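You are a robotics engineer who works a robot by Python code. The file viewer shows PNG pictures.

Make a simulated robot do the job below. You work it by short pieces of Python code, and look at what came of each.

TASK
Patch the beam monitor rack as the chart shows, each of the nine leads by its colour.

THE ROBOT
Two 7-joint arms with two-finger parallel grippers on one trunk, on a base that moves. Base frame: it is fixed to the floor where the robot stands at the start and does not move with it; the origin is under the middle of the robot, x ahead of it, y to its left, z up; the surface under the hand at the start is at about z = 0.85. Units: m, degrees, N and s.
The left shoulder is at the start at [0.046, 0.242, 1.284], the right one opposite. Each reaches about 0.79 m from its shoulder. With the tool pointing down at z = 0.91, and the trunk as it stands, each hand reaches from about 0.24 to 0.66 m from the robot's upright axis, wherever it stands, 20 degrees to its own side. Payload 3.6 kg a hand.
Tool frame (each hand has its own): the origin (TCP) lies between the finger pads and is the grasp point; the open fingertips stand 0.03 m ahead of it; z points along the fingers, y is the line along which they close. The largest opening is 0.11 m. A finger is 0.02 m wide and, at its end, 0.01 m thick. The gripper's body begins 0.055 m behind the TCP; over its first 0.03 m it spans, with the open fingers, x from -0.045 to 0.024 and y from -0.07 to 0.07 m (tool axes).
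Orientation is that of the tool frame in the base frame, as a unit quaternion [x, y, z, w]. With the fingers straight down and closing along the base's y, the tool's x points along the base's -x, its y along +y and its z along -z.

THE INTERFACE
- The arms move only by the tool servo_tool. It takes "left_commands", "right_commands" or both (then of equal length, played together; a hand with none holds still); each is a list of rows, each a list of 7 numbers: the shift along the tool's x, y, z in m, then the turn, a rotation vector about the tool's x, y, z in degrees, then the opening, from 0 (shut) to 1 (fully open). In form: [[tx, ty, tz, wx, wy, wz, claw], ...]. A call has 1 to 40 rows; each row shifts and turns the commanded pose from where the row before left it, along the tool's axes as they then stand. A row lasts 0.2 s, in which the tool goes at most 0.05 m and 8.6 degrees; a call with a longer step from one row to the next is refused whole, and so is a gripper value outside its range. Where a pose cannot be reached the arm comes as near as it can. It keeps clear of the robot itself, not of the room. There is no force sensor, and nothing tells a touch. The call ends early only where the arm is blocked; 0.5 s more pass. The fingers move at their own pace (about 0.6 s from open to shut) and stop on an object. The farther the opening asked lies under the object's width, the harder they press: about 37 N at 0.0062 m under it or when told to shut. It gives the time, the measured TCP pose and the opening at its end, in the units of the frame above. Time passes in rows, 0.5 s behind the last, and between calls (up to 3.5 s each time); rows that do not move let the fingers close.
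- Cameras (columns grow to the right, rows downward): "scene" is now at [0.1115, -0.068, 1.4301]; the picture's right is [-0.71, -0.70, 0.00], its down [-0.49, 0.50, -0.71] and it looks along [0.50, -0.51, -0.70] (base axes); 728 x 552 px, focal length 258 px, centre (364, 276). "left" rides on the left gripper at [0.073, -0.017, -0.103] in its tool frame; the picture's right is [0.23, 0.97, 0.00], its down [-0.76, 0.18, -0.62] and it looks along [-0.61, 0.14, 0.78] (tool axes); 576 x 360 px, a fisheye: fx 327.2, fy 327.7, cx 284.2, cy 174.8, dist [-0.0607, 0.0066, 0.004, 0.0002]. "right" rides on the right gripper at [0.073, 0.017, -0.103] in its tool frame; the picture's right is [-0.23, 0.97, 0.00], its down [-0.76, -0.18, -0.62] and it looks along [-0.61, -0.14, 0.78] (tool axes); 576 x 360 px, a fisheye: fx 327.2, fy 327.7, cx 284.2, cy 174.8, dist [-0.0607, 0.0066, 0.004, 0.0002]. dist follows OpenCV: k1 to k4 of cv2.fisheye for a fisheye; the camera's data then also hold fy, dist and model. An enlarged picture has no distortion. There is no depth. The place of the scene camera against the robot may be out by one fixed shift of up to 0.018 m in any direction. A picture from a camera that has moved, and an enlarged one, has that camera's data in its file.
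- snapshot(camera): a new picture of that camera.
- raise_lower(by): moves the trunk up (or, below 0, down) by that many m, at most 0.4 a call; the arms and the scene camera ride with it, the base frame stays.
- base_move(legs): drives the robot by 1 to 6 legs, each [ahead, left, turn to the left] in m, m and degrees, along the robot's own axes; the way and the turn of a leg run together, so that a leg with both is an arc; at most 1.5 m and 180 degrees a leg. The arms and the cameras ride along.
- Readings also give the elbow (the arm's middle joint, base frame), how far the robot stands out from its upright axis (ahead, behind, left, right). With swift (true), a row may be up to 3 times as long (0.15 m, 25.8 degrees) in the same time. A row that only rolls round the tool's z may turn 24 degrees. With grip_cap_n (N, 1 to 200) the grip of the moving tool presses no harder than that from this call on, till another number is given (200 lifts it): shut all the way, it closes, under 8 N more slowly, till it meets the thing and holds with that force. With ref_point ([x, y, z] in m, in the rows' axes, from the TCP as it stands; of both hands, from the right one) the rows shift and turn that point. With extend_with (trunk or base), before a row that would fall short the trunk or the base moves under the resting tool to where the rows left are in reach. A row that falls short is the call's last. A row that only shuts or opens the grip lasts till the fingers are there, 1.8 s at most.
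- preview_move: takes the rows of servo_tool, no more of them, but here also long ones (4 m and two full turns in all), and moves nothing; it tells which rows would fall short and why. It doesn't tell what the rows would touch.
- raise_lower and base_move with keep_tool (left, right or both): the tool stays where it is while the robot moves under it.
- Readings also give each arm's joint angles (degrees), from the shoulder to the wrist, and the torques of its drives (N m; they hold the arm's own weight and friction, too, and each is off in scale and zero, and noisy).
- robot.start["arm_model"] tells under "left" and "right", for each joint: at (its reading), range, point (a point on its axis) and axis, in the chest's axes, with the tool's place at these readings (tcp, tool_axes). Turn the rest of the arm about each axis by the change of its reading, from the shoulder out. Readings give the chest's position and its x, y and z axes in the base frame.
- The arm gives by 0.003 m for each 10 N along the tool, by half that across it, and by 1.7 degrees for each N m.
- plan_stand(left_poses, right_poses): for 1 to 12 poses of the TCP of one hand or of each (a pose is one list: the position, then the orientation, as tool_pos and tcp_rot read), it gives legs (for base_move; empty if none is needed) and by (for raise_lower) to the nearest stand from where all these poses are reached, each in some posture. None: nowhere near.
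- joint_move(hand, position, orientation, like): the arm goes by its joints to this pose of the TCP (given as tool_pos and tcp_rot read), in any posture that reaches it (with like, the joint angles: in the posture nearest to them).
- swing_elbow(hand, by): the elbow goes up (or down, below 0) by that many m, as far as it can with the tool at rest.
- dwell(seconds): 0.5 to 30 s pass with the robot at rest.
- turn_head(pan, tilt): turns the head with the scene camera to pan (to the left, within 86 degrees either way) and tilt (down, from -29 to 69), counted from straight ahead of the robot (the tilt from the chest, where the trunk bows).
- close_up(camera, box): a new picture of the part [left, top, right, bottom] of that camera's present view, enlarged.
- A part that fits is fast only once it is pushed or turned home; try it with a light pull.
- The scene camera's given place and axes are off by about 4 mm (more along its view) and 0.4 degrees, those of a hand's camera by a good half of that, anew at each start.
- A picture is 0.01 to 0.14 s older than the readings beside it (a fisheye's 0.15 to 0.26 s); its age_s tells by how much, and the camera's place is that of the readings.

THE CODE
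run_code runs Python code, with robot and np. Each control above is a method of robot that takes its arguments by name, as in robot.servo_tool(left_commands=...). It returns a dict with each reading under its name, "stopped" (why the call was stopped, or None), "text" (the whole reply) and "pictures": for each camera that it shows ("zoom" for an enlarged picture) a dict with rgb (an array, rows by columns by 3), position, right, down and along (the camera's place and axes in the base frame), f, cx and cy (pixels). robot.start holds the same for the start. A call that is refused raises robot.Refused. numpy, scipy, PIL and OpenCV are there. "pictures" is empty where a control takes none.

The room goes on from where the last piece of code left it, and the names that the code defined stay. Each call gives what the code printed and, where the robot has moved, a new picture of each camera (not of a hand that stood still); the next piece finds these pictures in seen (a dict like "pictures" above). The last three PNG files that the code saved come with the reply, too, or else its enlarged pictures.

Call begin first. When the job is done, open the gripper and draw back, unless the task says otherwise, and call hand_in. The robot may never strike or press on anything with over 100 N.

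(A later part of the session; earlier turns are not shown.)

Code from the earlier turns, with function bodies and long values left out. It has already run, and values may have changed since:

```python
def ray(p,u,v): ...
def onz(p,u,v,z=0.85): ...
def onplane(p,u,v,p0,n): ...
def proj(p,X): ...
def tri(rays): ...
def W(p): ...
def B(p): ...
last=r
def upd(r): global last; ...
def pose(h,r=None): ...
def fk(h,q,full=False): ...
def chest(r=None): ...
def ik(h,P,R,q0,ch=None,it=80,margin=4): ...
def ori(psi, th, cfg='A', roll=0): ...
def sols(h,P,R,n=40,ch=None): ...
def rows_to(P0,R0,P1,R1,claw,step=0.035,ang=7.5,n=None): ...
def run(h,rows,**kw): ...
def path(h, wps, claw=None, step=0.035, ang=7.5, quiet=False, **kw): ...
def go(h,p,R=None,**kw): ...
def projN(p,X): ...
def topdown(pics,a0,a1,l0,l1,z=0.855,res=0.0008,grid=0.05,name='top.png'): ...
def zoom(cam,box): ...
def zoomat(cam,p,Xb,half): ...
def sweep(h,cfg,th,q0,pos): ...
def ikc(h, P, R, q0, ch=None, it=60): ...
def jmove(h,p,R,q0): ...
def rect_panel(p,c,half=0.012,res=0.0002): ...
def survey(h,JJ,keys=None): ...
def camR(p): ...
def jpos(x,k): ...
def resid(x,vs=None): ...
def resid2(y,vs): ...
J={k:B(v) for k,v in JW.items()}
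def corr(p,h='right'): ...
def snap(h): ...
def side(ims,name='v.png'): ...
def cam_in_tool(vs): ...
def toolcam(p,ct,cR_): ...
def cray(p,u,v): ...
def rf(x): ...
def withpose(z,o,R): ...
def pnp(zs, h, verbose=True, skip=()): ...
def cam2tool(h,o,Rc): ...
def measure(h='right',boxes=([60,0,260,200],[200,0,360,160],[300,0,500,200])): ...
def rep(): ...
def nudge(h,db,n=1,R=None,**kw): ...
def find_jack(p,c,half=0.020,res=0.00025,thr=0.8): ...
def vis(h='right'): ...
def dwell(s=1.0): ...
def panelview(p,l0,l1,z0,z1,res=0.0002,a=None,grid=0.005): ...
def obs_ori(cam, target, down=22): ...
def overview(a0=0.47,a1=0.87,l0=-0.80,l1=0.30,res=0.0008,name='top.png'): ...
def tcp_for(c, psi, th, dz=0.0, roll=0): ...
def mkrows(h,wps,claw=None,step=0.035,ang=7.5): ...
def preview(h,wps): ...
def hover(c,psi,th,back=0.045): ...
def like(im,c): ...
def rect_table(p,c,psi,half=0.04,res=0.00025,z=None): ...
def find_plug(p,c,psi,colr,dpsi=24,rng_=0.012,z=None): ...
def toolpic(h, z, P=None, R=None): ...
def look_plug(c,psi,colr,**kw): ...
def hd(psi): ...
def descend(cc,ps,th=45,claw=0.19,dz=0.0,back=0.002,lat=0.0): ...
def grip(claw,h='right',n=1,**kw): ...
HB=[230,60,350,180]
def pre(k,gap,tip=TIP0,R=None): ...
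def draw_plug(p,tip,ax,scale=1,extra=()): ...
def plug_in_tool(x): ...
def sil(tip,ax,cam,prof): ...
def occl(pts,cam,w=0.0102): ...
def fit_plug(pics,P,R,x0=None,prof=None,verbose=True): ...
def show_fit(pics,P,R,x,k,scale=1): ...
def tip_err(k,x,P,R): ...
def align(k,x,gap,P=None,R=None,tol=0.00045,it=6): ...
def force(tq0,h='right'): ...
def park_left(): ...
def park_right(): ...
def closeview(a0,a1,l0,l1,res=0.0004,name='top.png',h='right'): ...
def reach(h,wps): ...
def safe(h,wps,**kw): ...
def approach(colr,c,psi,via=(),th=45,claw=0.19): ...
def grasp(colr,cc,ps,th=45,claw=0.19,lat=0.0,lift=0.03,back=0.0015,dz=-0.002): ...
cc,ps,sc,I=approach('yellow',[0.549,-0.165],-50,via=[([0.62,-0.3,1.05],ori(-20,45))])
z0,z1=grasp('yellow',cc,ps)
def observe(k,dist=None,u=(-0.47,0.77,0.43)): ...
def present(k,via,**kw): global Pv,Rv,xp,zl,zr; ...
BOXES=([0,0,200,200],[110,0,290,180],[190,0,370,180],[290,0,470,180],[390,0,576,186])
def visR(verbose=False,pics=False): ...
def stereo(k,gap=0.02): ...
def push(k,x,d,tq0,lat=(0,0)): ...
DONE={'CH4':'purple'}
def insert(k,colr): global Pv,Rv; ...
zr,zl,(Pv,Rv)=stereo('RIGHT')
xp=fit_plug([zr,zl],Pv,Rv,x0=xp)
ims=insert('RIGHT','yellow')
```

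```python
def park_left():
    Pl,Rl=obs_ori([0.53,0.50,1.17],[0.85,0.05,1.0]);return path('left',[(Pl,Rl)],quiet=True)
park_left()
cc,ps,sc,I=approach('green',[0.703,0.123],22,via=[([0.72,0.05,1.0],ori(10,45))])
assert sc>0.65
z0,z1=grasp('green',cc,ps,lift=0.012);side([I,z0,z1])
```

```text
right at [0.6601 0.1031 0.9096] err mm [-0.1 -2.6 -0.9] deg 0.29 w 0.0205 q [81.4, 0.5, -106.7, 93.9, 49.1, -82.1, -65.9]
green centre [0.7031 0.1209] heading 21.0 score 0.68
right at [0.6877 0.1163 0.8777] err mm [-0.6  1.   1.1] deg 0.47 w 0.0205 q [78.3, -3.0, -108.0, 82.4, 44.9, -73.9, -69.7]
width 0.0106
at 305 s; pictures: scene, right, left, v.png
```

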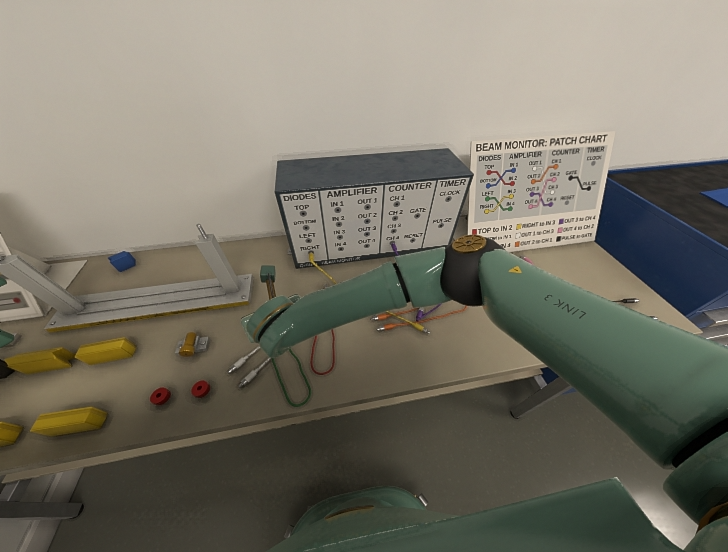

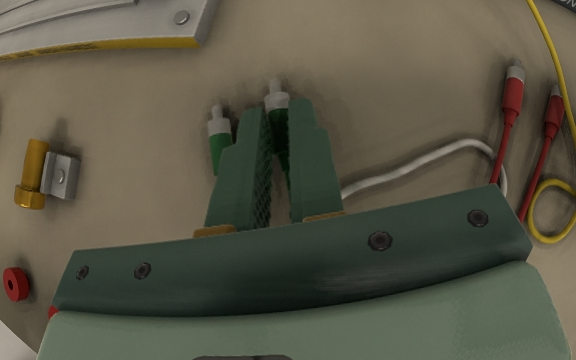

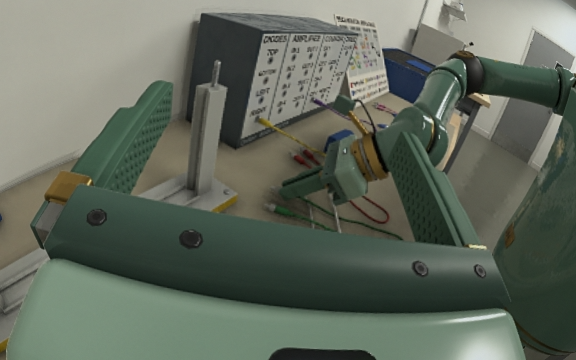

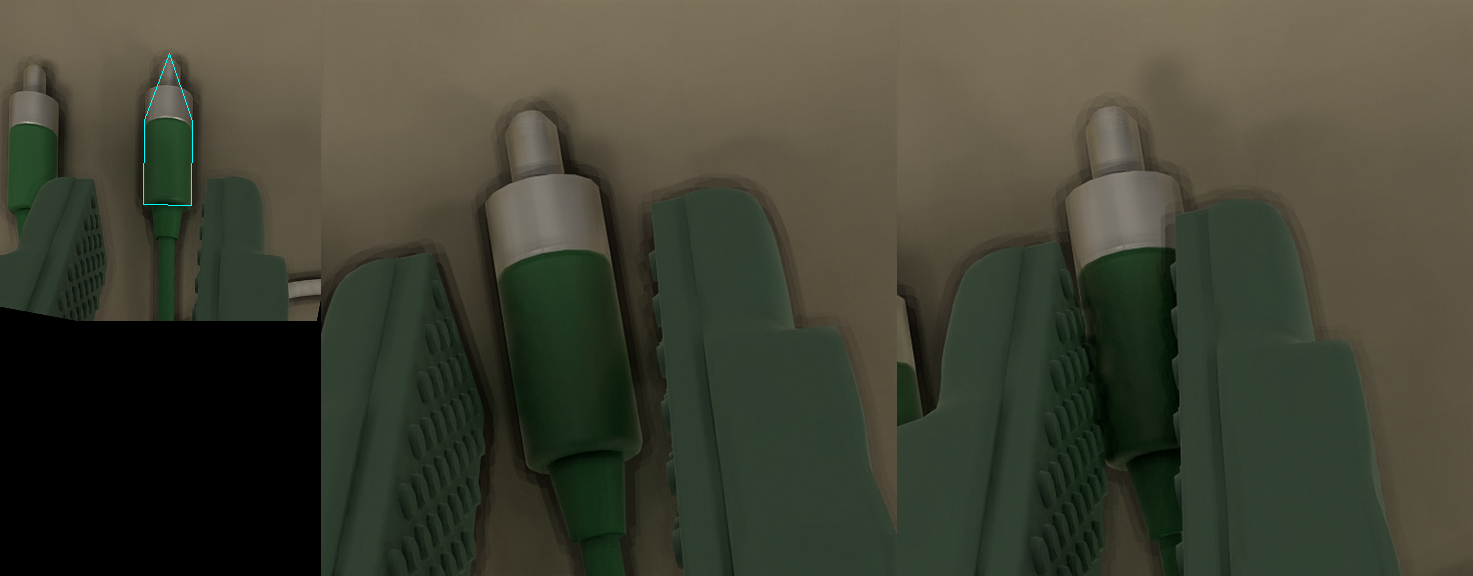

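```python
ims=present('IN4',[([0.735,0.105,0.895],ori(10,45)),([0.745,0.06,0.955],ori(0,45)),([0.755,-0.05,0.96],ori(0,45))]);side(ims)
```

```text
right at [ 0.7834 -0.0546  0.9261] err mm [-0.8  1.5  0. ] deg 0.29 w 0.0105 q [83.6, 17.0, -101.3, 87.8, 52.9, -79.6, -68.1]
right pnp ['BOTTOM', 'LEFT', 'IN3', 'IN4', 'OUT3', 'OUT4', 'CH3', 'RESET'] rms mm 0.016 shift [-2.7  1.3 -1.4] [ 0.04 -0.11  0.02]
left pnp ['TOP', 'BOTTOM', 'LEFT', 'IN2', 'IN3', 'IN4', 'OUT2', 'OUT3', 'OUT4', 'CH2', 'CH3', 'GATE'] rms mm 0.015 shift [-1.5  2.3  0.5] [-0.18 -0.12 -0.25]
plug in hand: along 0.34 lat -0.09 up -1.04 mm, pitch -0.9 yaw -0.4 deg [0.64 0.6 ]
(array([-0.0237,  0.0008, -0.0007]), array([ 0.9999,  0.0072, -0.0129]))
at 313 s; pictures: scene, right, left, v.png
```

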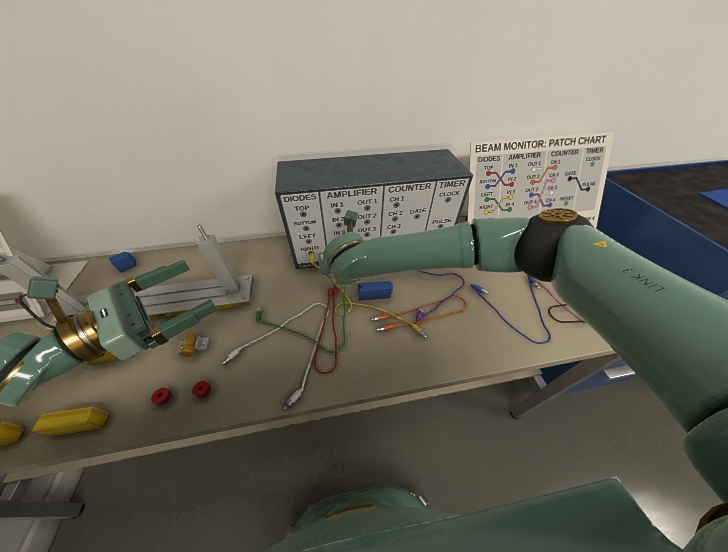

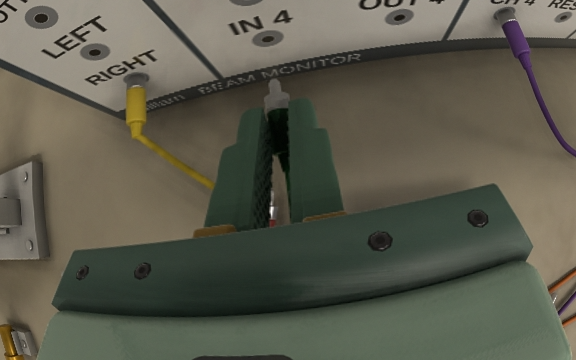

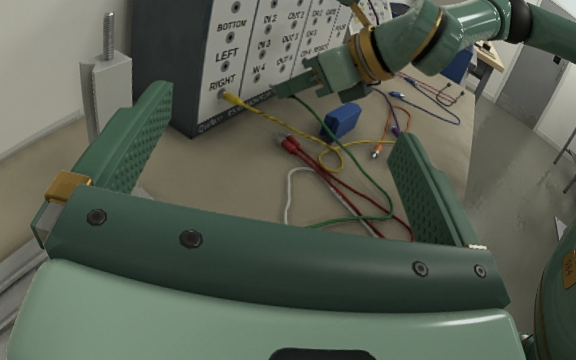

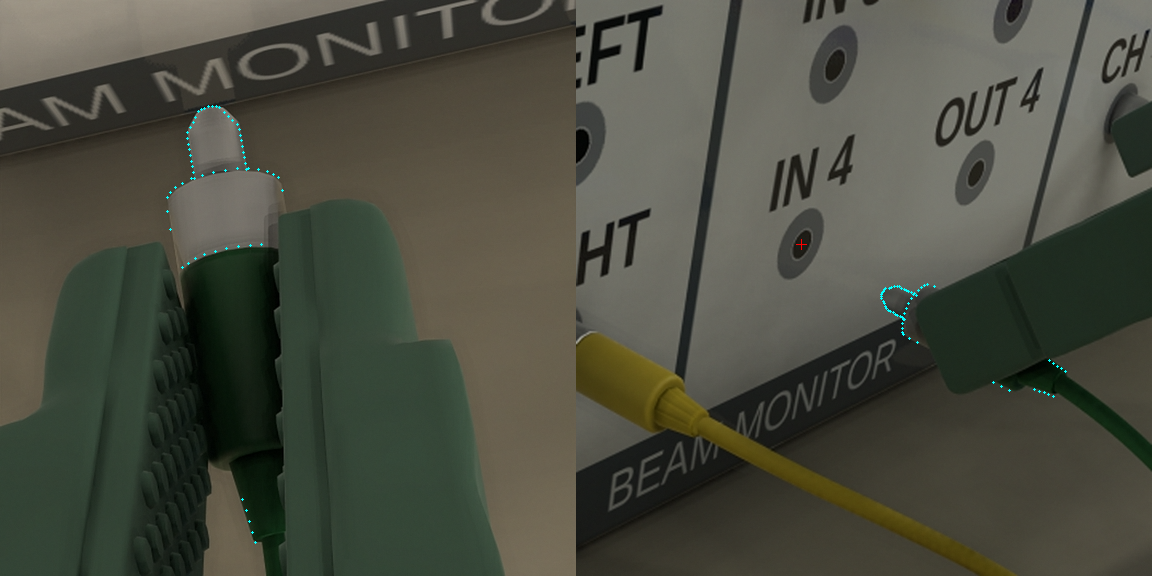

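```python
ims=insert('IN4','green');side(ims[1:])
def clear():
    park_left();Pb=B(pose('right')[0])
    path('right',[([min(Pb[0],0.72),Pb[1],max(Pb[2],1.06)],ori(0,45)),([0.62,-0.55,1.14],ori(0,45))],quiet=True);dwell(0.5)
clear();overview(l0=-0.65,l1=0.3)
```

```text
tip mm [-23.66   0.78  -0.66] axis l,z deg [ 0.4 -0.7]
  tip mm [-7.88  0.38 -0.92] axis l,z deg [-0.1 -0.3]
  tip mm [-7.88  0.38 -0.92] axis l,z deg [-0.1 -0.3]
  tip mm [-2.64  0.51  1.23] axis l,z deg [-0.1 -0.3]
  tip mm [-2.82  0.06  0.12] axis l,z deg [-0.1 -0.3]
  push 4.8 -> tip [ 1.1 -0.1 -0.2] F [ 1.3 -0.7  1.8]
  push 4.0 -> tip [ 3.6 -0.  -0.2] F [ 5.1 -1.   1.6]
  push 3.0 -> tip [ 5.  -0.  -0.3] F [ 9.1 -0.5  1.7]
  push 3.0 -> tip [ 8.2 -0.1 -0.3] F [ 7.7 -0.7  1.5]
  push 3.0 -> tip [ 9.5 -0.  -0.3] F [14.2  0.8 -0.7]
  push 2.5 -> tip [ 9.5  0.  -0.3] F [17.3  0.5  1.6]
  push -8.7 -> tip [ 9.5 -0.  -0.2] F [-2.   0.4 -2.3]
  push -1.0 -> tip [ 9.5 -0.  -0.2] F [-3.7  0.7 -2.3]
width 0.0212
at 342 s; pictures: scene, right, left, v.png, top.png
```

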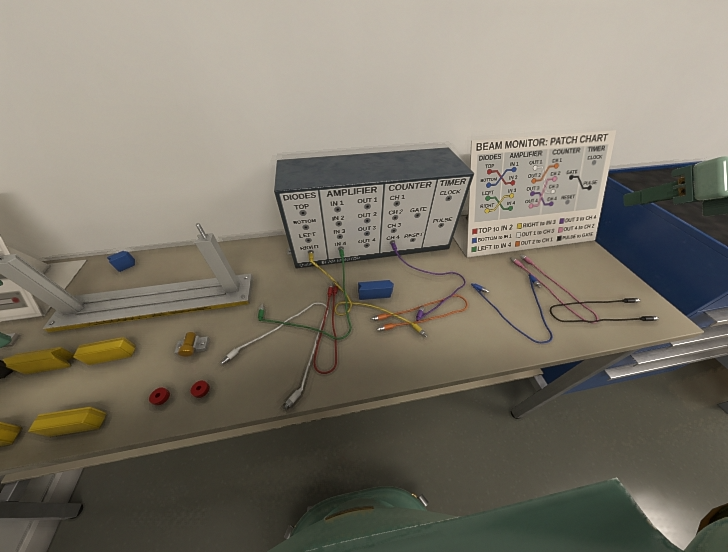

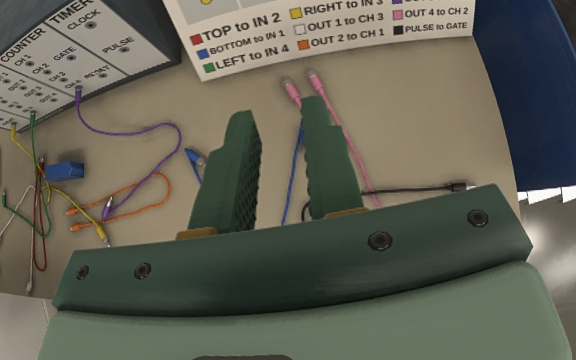

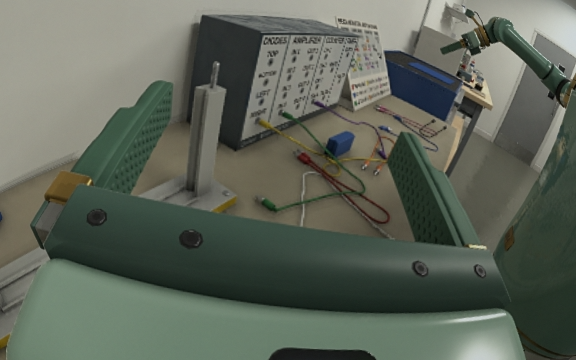

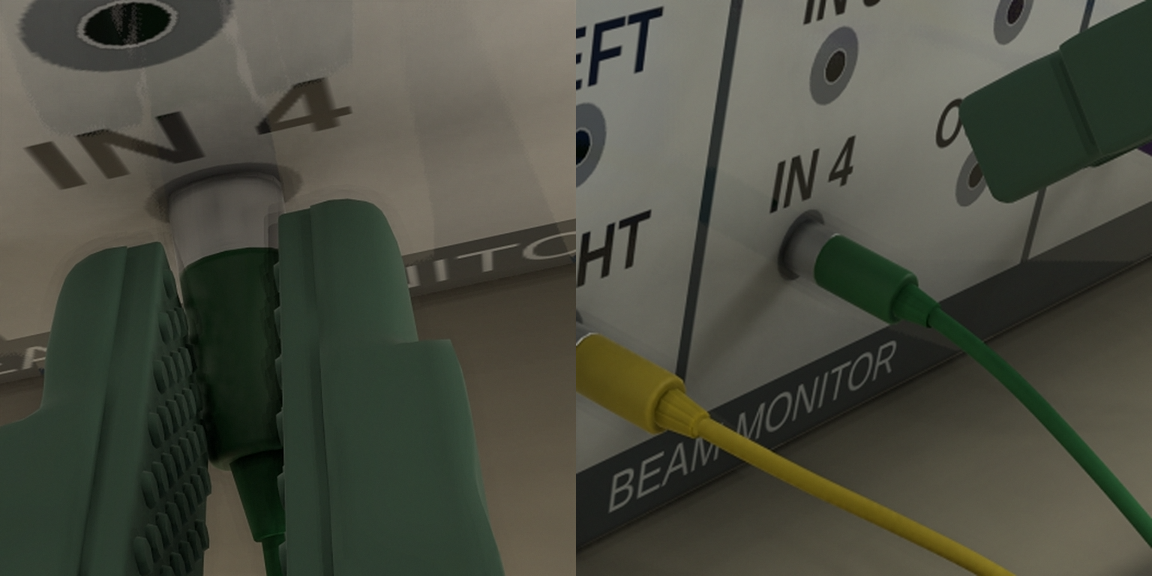

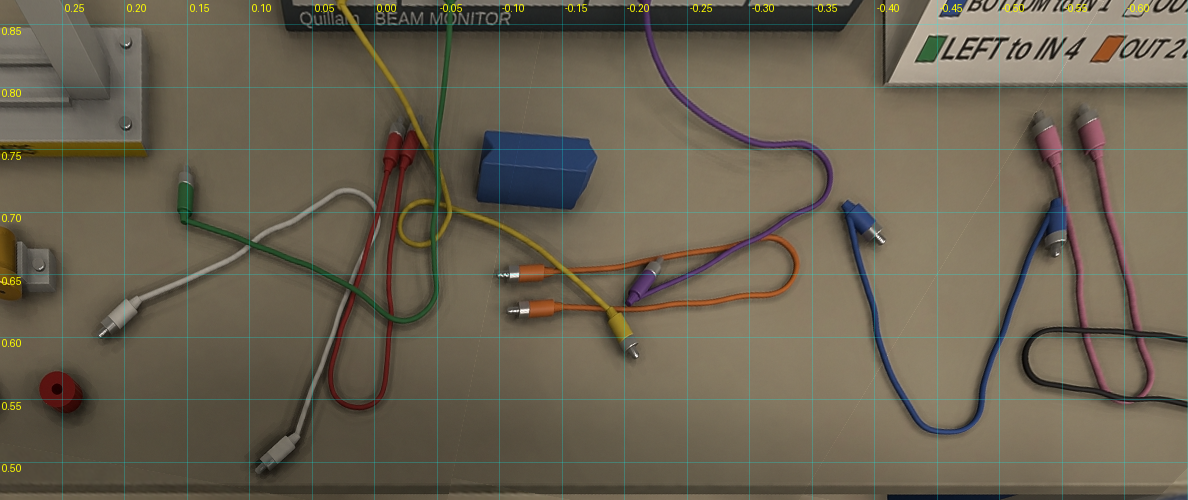

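```python
cc,ps,sc,I=approach('green',[0.712,0.152],0,via=[([0.66,-0.1,1.08],ori(0,45))])
assert sc>0.6
z0,z1=grasp('green',cc,ps,lift=0.04)
ims=present('LEFT',[([0.73,0.09,0.98],ori(0,45))]);side([I]+ims)
```

```text
right at [0.6713 0.1508 0.9041] err mm [ 5.4 -1.2 -6.4] deg 0.24 w 0.0212 q [80.6, -18.3, -108.0, 70.6, 62.5, -95.9, -47.3]
green centre [0.7137 0.1512] heading -4.0 score 0.59
Traceback (most recent call last):
  File "code56", line 3, in <module>
    assert sc>0.6
           ^^^^^^
AssertionError
at 348 s; pictures: scene, right, 816_zoom.png
```

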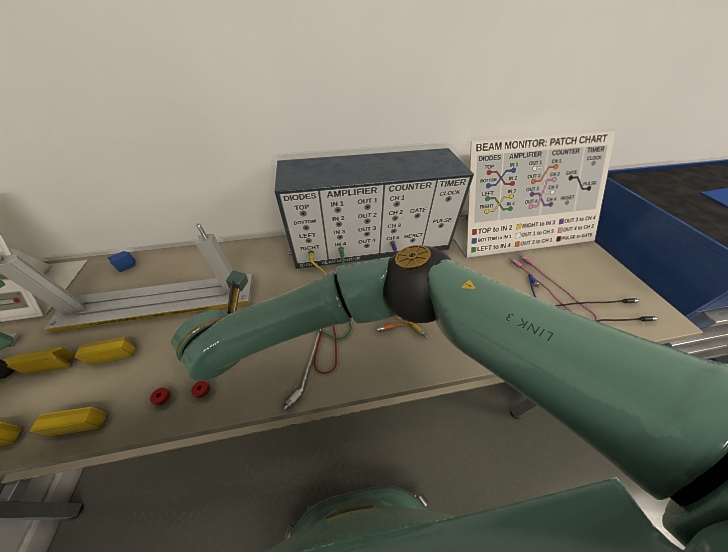

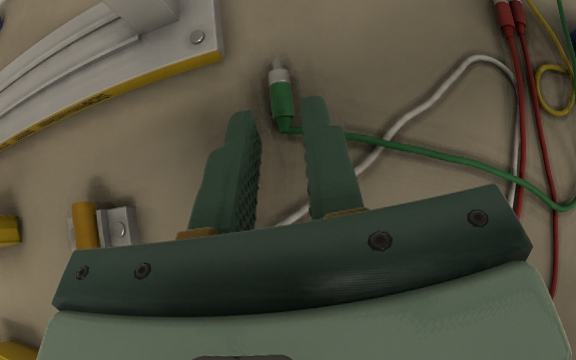

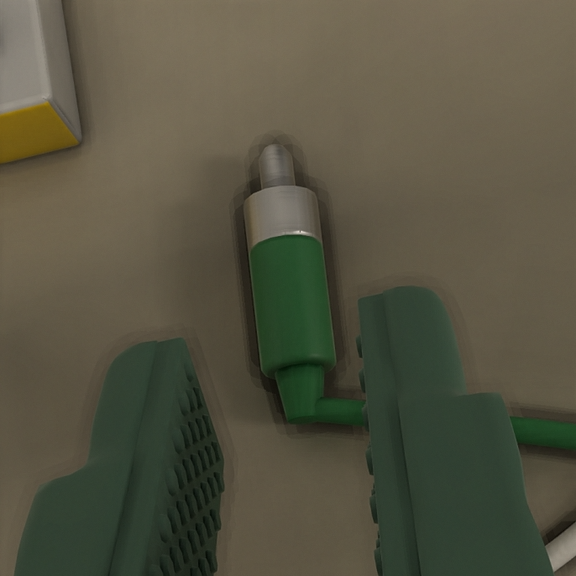

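```python
print(B(pose('right')[0]),hover([0.712,0.152],0,45)[0])
path('right',[([0.67,0.0,1.03],ori(0,45))])
r=upd(robot.base_move(legs=[[0,0.13,0]]));print(r['robot x, y, heading'],B([*r['robot x, y, heading'][:2],0]),B(pose('left')[0]),B(pose('right')[0]))
park_left()
cc,ps,sc,I=approach('green',cc,ps)
assert sc>0.5
z0,z1=grasp('green',cc,ps,lift=0.04)
ims=present('LEFT',[([0.73,0.09,0.98],ori(0,45))]);side([I]+ims)
```

```text
[0.6714 0.151  0.9044] [0.6659 0.152  0.9105]
right at [0.6692 0.002  1.0303] err mm [-0.8  2.   0.3] deg 0.16 w 0.0212 q [97.5, 11.6, -100.5, 111.7, 77.8, -109.2, -41.0]
[0.2215, 0.0491, -23.0] [0.1863 0.1295 0.    ] [0.5803 0.5299 1.105 ] [0.6733 0.1303 1.0304]
right at [0.6689 0.1549 0.9131] err mm [1.2 0.5 2.6] deg 0.36 w 0.0212 q [84.7, 3.2, -109.7, 98.3, 63.1, -103.8, -35.8]
green centre [0.7146 0.1519] heading -3.0 score 0.60
right at [0.6979 0.1529 0.8778] err mm [-0.9  0.1  1.2] deg 0.20 w 0.0212 q [81.7, 2.1, -111.6, 88.7, 56.0, -93.4, -43.1]
width 0.0106
right at [0.7838 0.0253 0.9656] err mm [-0.4  2.2 -0.6] deg 0.49 w 0.0106 q [92.9, 25.0, -106.8, 96.5, 57.2, -76.7, -67.6]
right pnp ['BOTTOM', 'LEFT', 'IN2', 'IN3', 'OUT3', 'OUT4'] rms mm 0.012 shift [-1.9  1.4 -0.1] [ 0.06  0.11 -0.  ]
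left pnp ['TOP', 'BOTTOM', 'LEFT', 'IN1', 'IN2', 'IN3', 'OUT1', 'OUT2', 'CH2'] rms mm 0.028 shift [ 0.5  2.9 -0.5] [-0.29 -0.01 -0.28]
plug in hand: along -1.87 lat -0.16 up -1.68 mm, pitch 0.6 yaw -0.2 deg [0.56 0.59]
(array([-0.0252,  0.0023, -0.0019]), array([0.9998, 0.0042, 0.0177]))
at 365 s; pictures: scene, right, left, v.png
```

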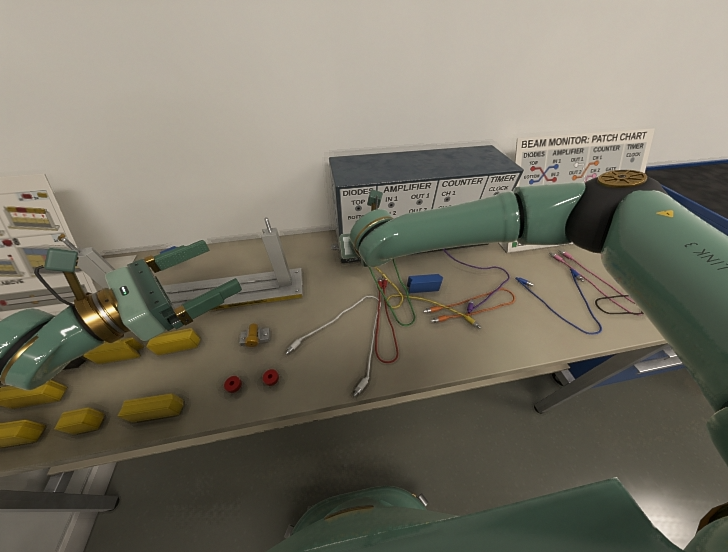

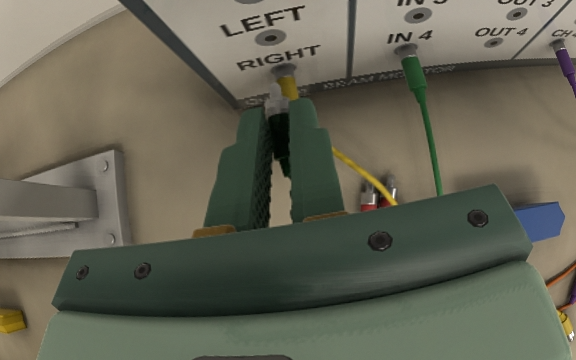

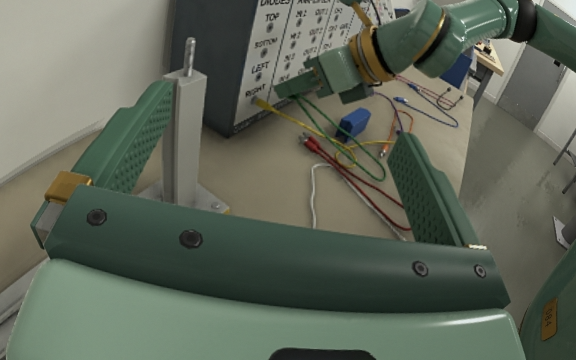

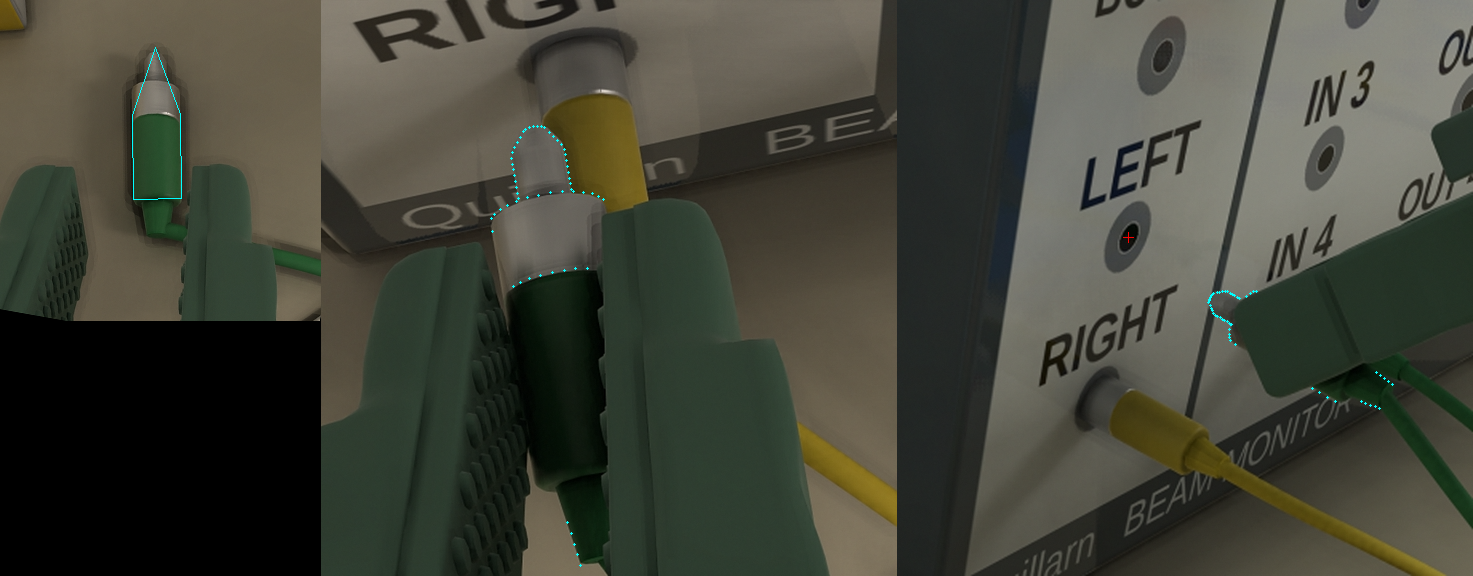

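```python
ims=insert('LEFT','green');side(ims[1:])
path('right',[([0.70,0.0,1.08],ori(0,45))],quiet=True)
r=upd(robot.base_move(legs=[[0,-0.2,0]]));print(B([*r['robot x, y, heading'][:2],0]),B(pose('left')[0]))
clear();overview(l0=-0.8,l1=0.3)
```

```text
tip mm [-25.2    2.32  -1.94] axis l,z deg [0.2 1. ]
  tip mm [-8.42 -0.65 -0.1 ] axis l,z deg [ 0.2 -0.1]
  tip mm [-8.42 -0.65 -0.1 ] axis l,z deg [ 0.2 -0.1]
  tip mm [-2.88 -0.11  0.13] axis l,z deg [ 0.2 -0.1]
  push 4.9 -> tip [ 1.6 -0.1  0.2] F [ 2.1 -0.5  1.5]
  push 4.0 -> tip [ 3.6 -0.1  0.1] F [ 5.5 -0.2  1.3]
  push 3.0 -> tip [ 4.7 -0.1  0.2] F [8.8 0.6 1.3]
  push 3.0 -> tip [ 8.9 -0.   0.1] F [8.4 0.  1.4]
  push 2.5 -> tip [ 9.4 -0.   0. ] F [11.9  2.   1.6]
  push 2.5 -> tip [ 9.4  0.1 -0. ] F [17.3  2.   1.5]
  push -8.6 -> tip [9.4 0.  0.1] F [-1.3  0.3  0.9]
  push -1.0 -> tip [9.4 0.  0.1] F [-3.8 -1.   1. ]
width 0.0203
[ 0.184  -0.0718  0.    ] [0.6464 0.1039 1.0719]
at 394 s; pictures: scene, right, left, v.png, top.png
```

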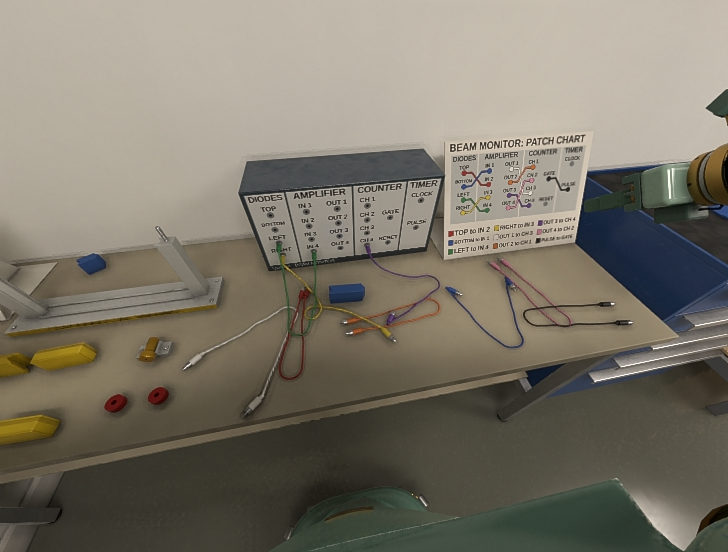

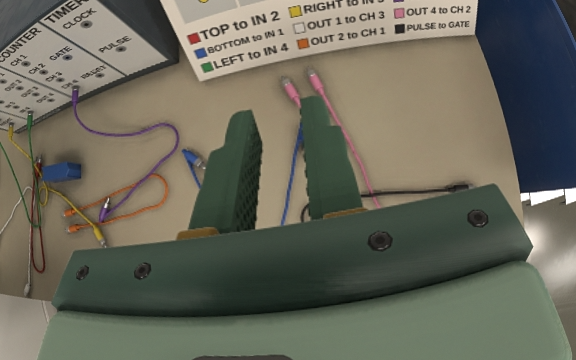

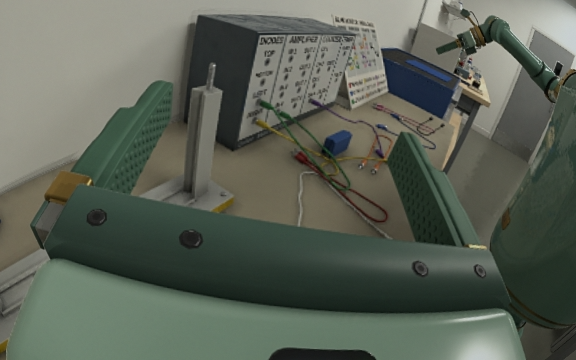

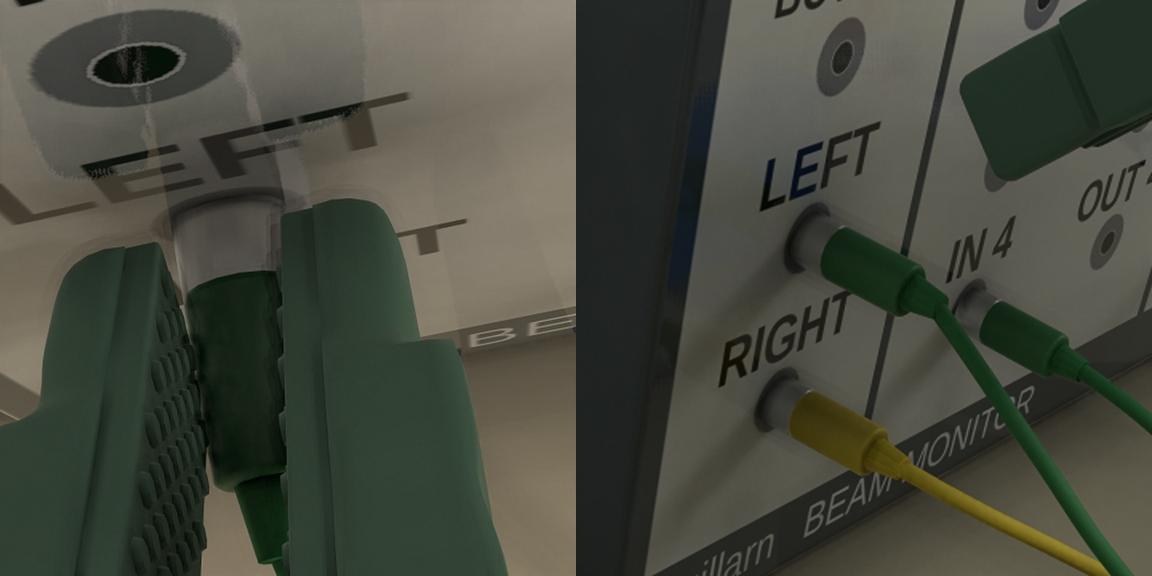

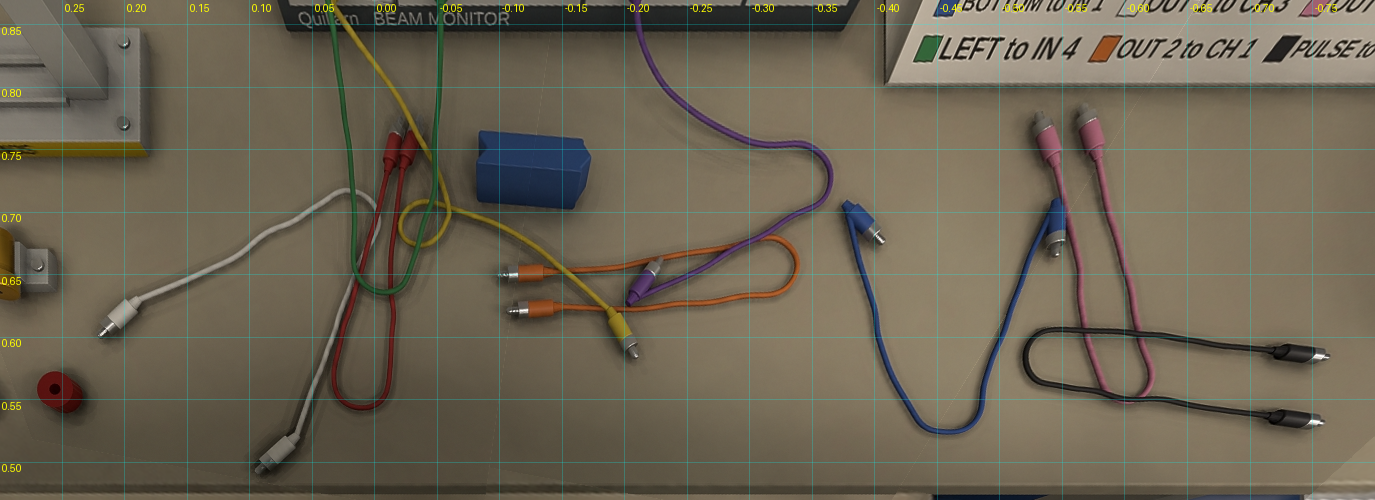

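```python
c=[0.608,-0.197]
Ph,Rh=hover(c,-150,45)
preview('right',[([0.64,-0.3,1.05],ori(-50,35)),([0.63,-0.22,1.02],ori(-100,35)),(Ph+[0,0,0.06],Rh),(Ph,Rh),tcp_for(c,-150,45)])
r=path('right',[([0.58,-0.20,1.0],ori(0,45))],claw=1.0);dwell(0.6)
closeview(0.55,0.72,-0.30,-0.08,res=0.0003)
```

```text
15 right hand would fall short: row 11, 12, 13, 14 (row 11: joint 5 at its end (1 is at the shoulder); short by 0.008 m and 6.0 degrees; another posture of the arm reaches the last pose; with extend_with the robot looks for a place from which the rows are in reach)
right at [ 0.6043 -0.4019  1.0791] err mm [  24.3 -201.9   79.1] deg 0.39 w 0.1097 q [103.7, 86.5, -96.8, 143.9, 72.7, -79.3, -92.0]
at 396 s; pictures: scene, right, top.png
```

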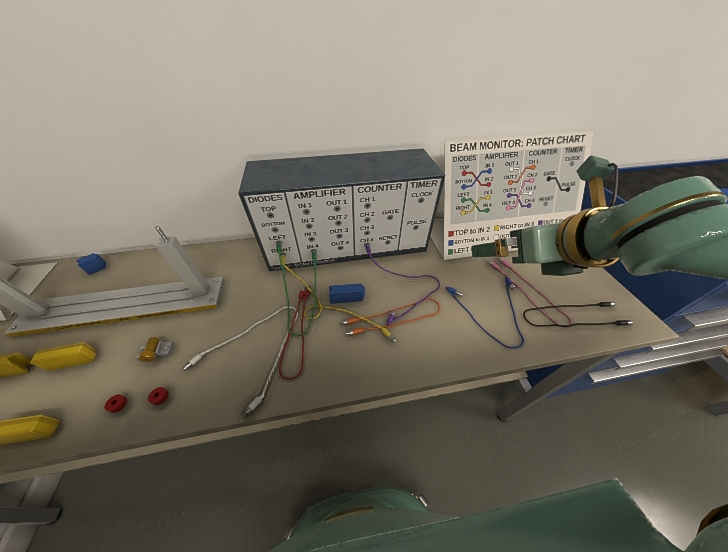

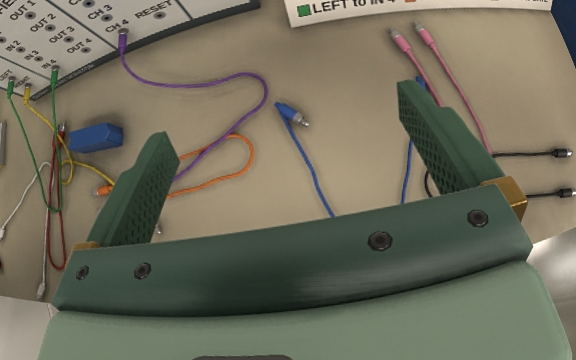

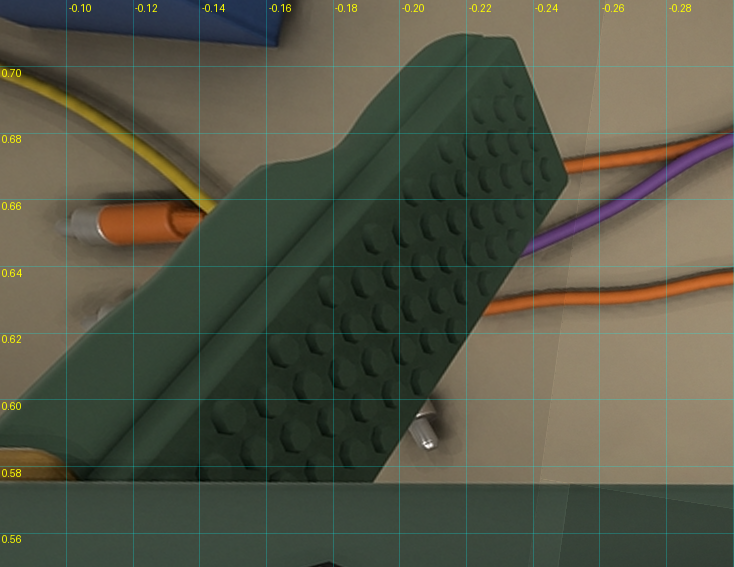

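```python
def hover_v(c,psi,claw=0.19,via=()):
    P,R=tcp_for(np.array(c)-hd(psi)*0.012,psi,0,dz=0.035)
    safe('right',list(via)+[(P+[0,0,0.05],R),(P,R)],claw=claw)
hover_v([0.608,-0.197],-150,via=[([0.64,-0.3,1.05],ori(-50,15))])
cc,ps,sc,I=look_plug([0.608,-0.197],-150,'yellow')
side([I,closeview(0.55,0.67,-0.26,-0.13,res=0.0003,name=None)])
```

```text
right at [ 0.6172 -0.1895  0.9169] err mm [-1.2  1.5  1.4] deg 0.57 w 0.0212 q [105.0, 26.0, -120.2, 106.2, 110.2, -73.7, 67.8]
yellow centre [ 0.6106 -0.1949] heading -149.0 score 0.88
at 402 s; pictures: scene, right, v.png
```

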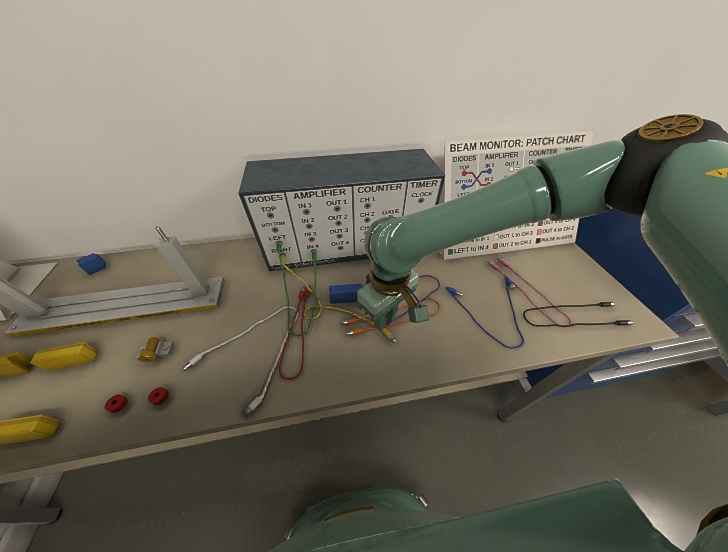

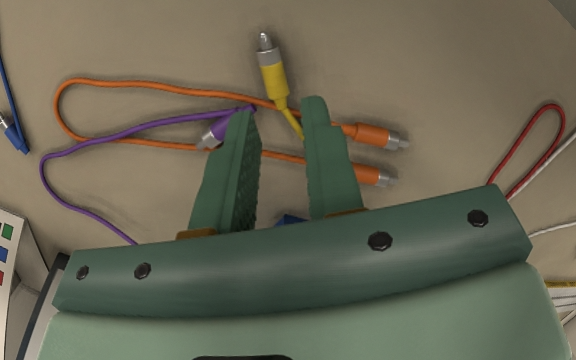

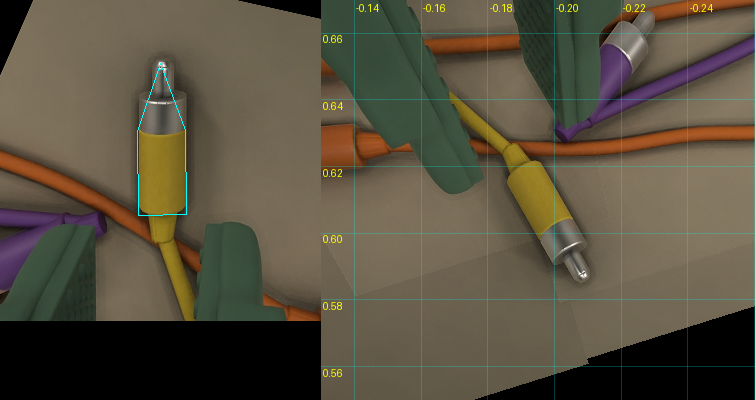

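```python
def vgrasp(cc,ps,fwd=0.002,claw=0.19,dz=-0.0005,lat=0.0):
    descend(cc,ps,th=0,claw=claw,dz=dz,back=-fwd,lat=lat);dwell(0.4)
    r=grip(0.0)
    if not 0.0088<r['right_width']<0.012: side([zoom('right',HB)]);raise RuntimeError('grip width')
def vplace(c,psi,via=(),fwd=0.002,dz=0.0005):
    P,R=tcp_for(np.array(c)+hd(psi)*fwd,psi,0,dz=dz);P0,R0=pose('right')
    safe('right',[(B(P0)+[0,0,0.03],R0)]+list(via)+[(P+[0,0,0.025],R)],step=0.015,ang=6,quiet=True)
    path('right',[(P,R)],step=0.006,quiet=True);dwell(0.4);grip(0.19)
    path('right',[(P+[0,0,0.04],R)],step=0.012,quiet=True)
vgrasp(cc,ps,fwd=0.010)
vplace([0.575,-0.205],-75,fwd=0.010)
cc,ps,sc,I=approach('yellow',[0.575,-0.205],-75);side([I])
```

```text
right at [ 0.6033 -0.2015  0.8819] err mm [ 1.3 -1.4  1.9] deg 0.16 w 0.0212 q [101.0, 27.4, -122.1, 107.8, 103.2, -70.8, 69.0]
Traceback (most recent call last):
  File "code61", line 11, in <module>
    vgrasp(cc,ps,fwd=0.010)
    ~~~~~~^^^^^^^^^^^^^^^^^
  File "code61", line 3, in vgrasp
    descend(cc,ps,th=0,claw=claw,dz=dz,back=-fwd,lat=lat);dwell(0.4)
                                                          ~~~~~^^^^^
  File "code22", line 5, in dwell
    def dwell(s=1.0): return upd(robot.dwell(seconds=s))
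                                 ~~~~~~~~~~~^^^^^^^^^^^
Refused: 0.4 is not a number from 0.5 to 30
at 404 s; pictures: scene, right
```

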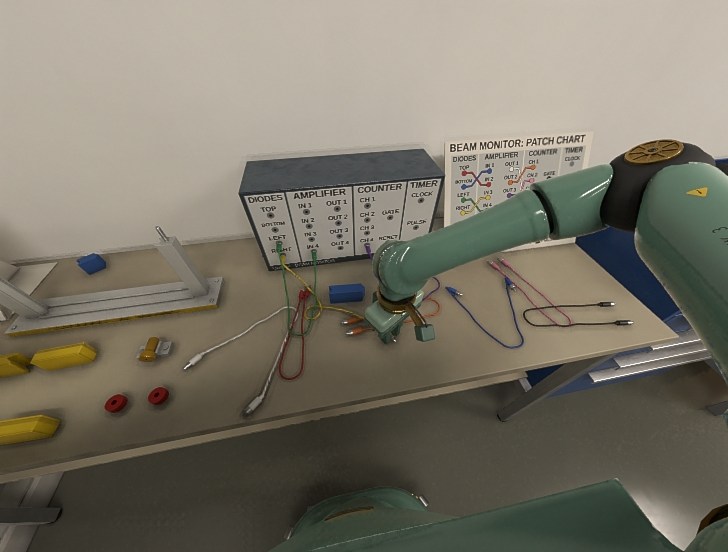

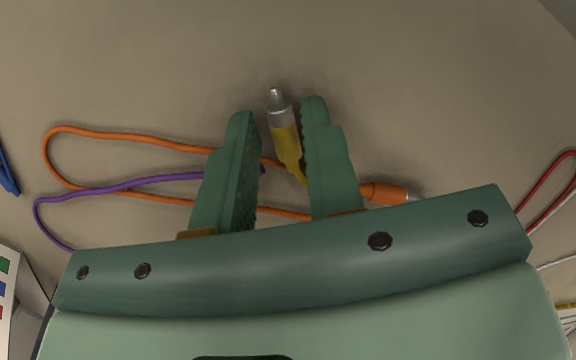

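```python
def dwell(s=1.0): return upd(robot.dwell(seconds=max(0.5,s)))
r=grip(0.0);assert 0.0088<r['right_width']<0.012
vplace([0.575,-0.205],-75,fwd=0.010)
cc,ps,sc,I=approach('yellow',[0.575,-0.205],-75);side([I])
```

```text
width 0.0112
width 0.0207
right at [ 0.5649 -0.1603  0.9079] err mm [ 1.8  0.1 -2.6] deg 0.30 w 0.0209 q [103.2, -8.3, -128.7, 98.2, 129.0, -117.0, 37.6]
yellow centre [ 0.5808 -0.2159] heading -91.0 score 0.08
at 417 s; pictures: scene, right, v.png
```

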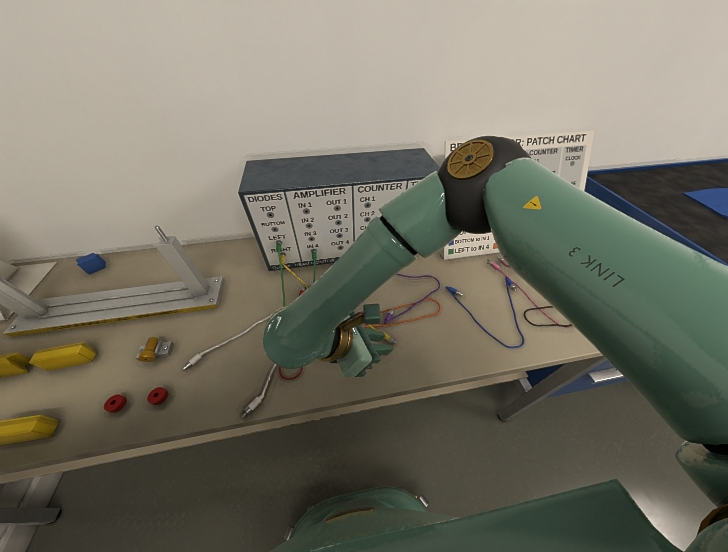

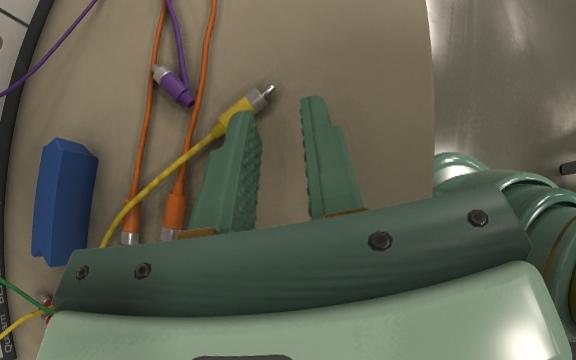

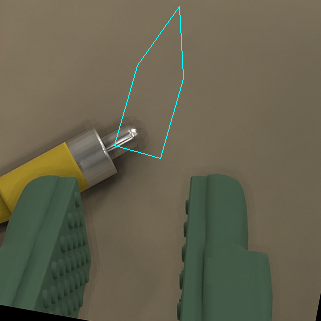

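```python
Pb=B(pose('right')[0])
hover_v([0.600,-0.188],-140,via=[(Pb+[0,0,0.05],pose('right')[1])])
cc,ps,sc,I=look_plug([0.600,-0.188],-140,'yellow');side([I]);assert sc>0.6
def cage_tilt(colr,c,psi,via=(),fwd=0.0085):
    c=np.array(c);P,R=tcp_for(c+hd(psi)*fwd,psi,0,dz=0.0);P0,R0=pose('right')
    k=c+hd(psi)*(fwd-0.0098)
    tilt=[tcp_for(k,psi,th,dz=0.0) for th in (9,18,27,36,45)]
    wps=[(B(P0)+[0,0,0.03],R0)]+list(via)+[(P+[0,0,0.025],R)]
    reach('right',wps+[(P,R),tilt[2],tilt[-1]])
    path('right',wps,step=0.015,ang=6,quiet=True);dwell(0.5)
    path('right',[(P,R)],step=0.006,quiet=True);dwell(0.5);grip(0.135)
    path('right',tilt,ang=4.6);dwell(0.6)
    return look_plug(c,psi,colr)
vgrasp(cc,ps,fwd=0.0085)
cc,ps,sc,I2=cage_tilt('yellow',[0.585,-0.19],-60);side([I,I2,zoom('right',HB)])
```

```text
right at [ 0.6071 -0.1803  0.9169] err mm [-2.1 -0.   1.4] deg 0.53 w 0.0209 q [100.1, 26.1, -116.0, 106.7, 107.2, -77.7, 62.1]
yellow centre [ 0.6023 -0.1903] heading -136.0 score 0.92
right at [ 0.5976 -0.194   0.8798] err mm [ 1.5  2.2 -0.2] deg 0.16 w 0.0209 q [95.3, 28.0, -117.3, 106.7, 101.2, -75.2, 57.7]
width 0.0107
width 0.0149
right at [ 0.5791 -0.1767  0.8798] err mm [ 1.8 -0.2  1.2] deg 0.35 w 0.0149 q [98.5, -5.1, -132.4, 101.8, 110.9, -112.7, 28.8]
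yellow centre [ 0.5889 -0.1938] heading -67.0 score 0.93
at 436 s; pictures: scene, right, v.png
```

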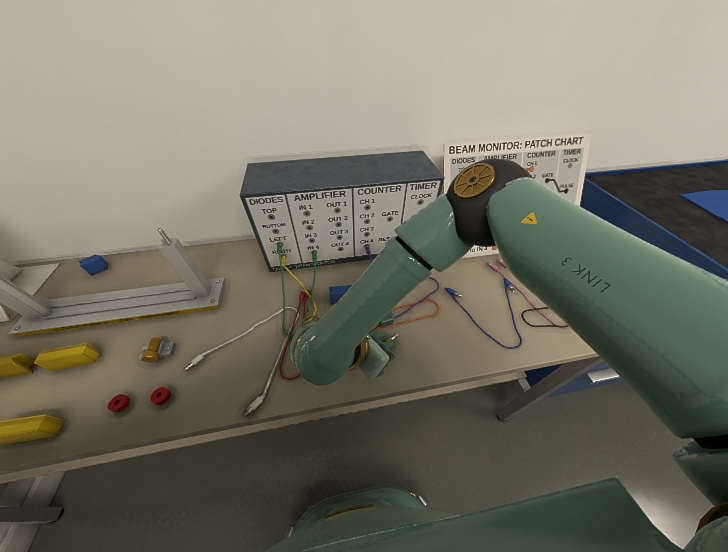

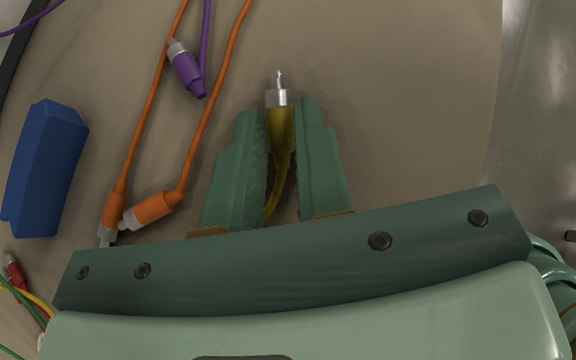

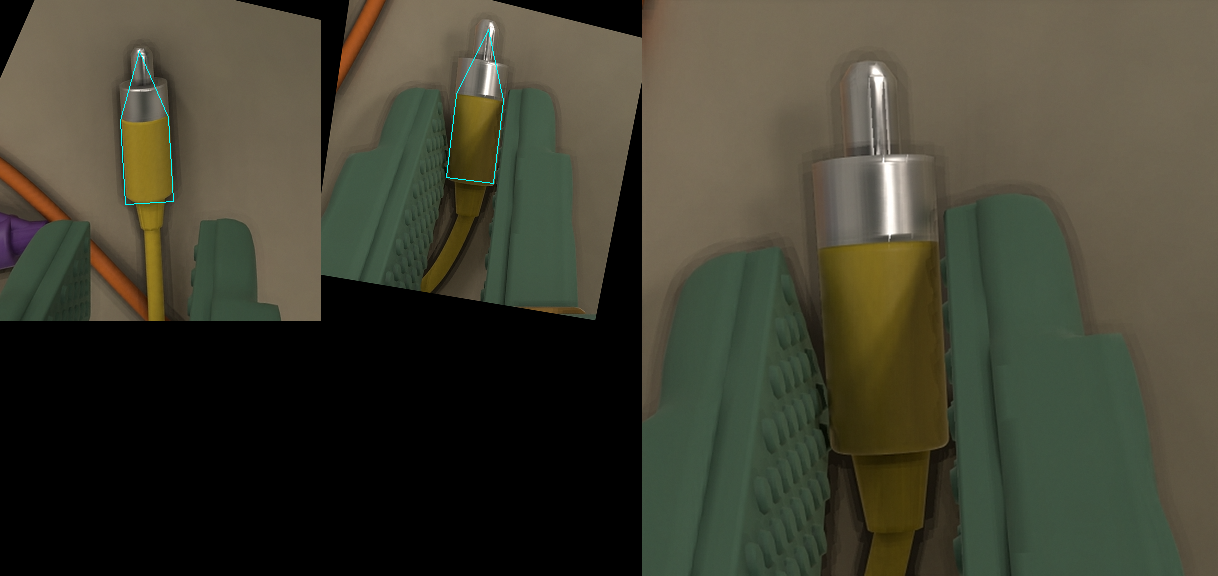

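```python
grip(0.165);za=zoom('right',HB)
cc,ps,sc,I2=look_plug(cc,ps,'yellow')
side([za,I2,zoomat('left',corr(snap('left'),'left'),[cc[0],cc[1],0.86],15)])
```

```text
width 0.0177
yellow centre [ 0.5852 -0.1946] heading -87.0 score 0.88
at 439 s; pictures: scene, right, v.png
```

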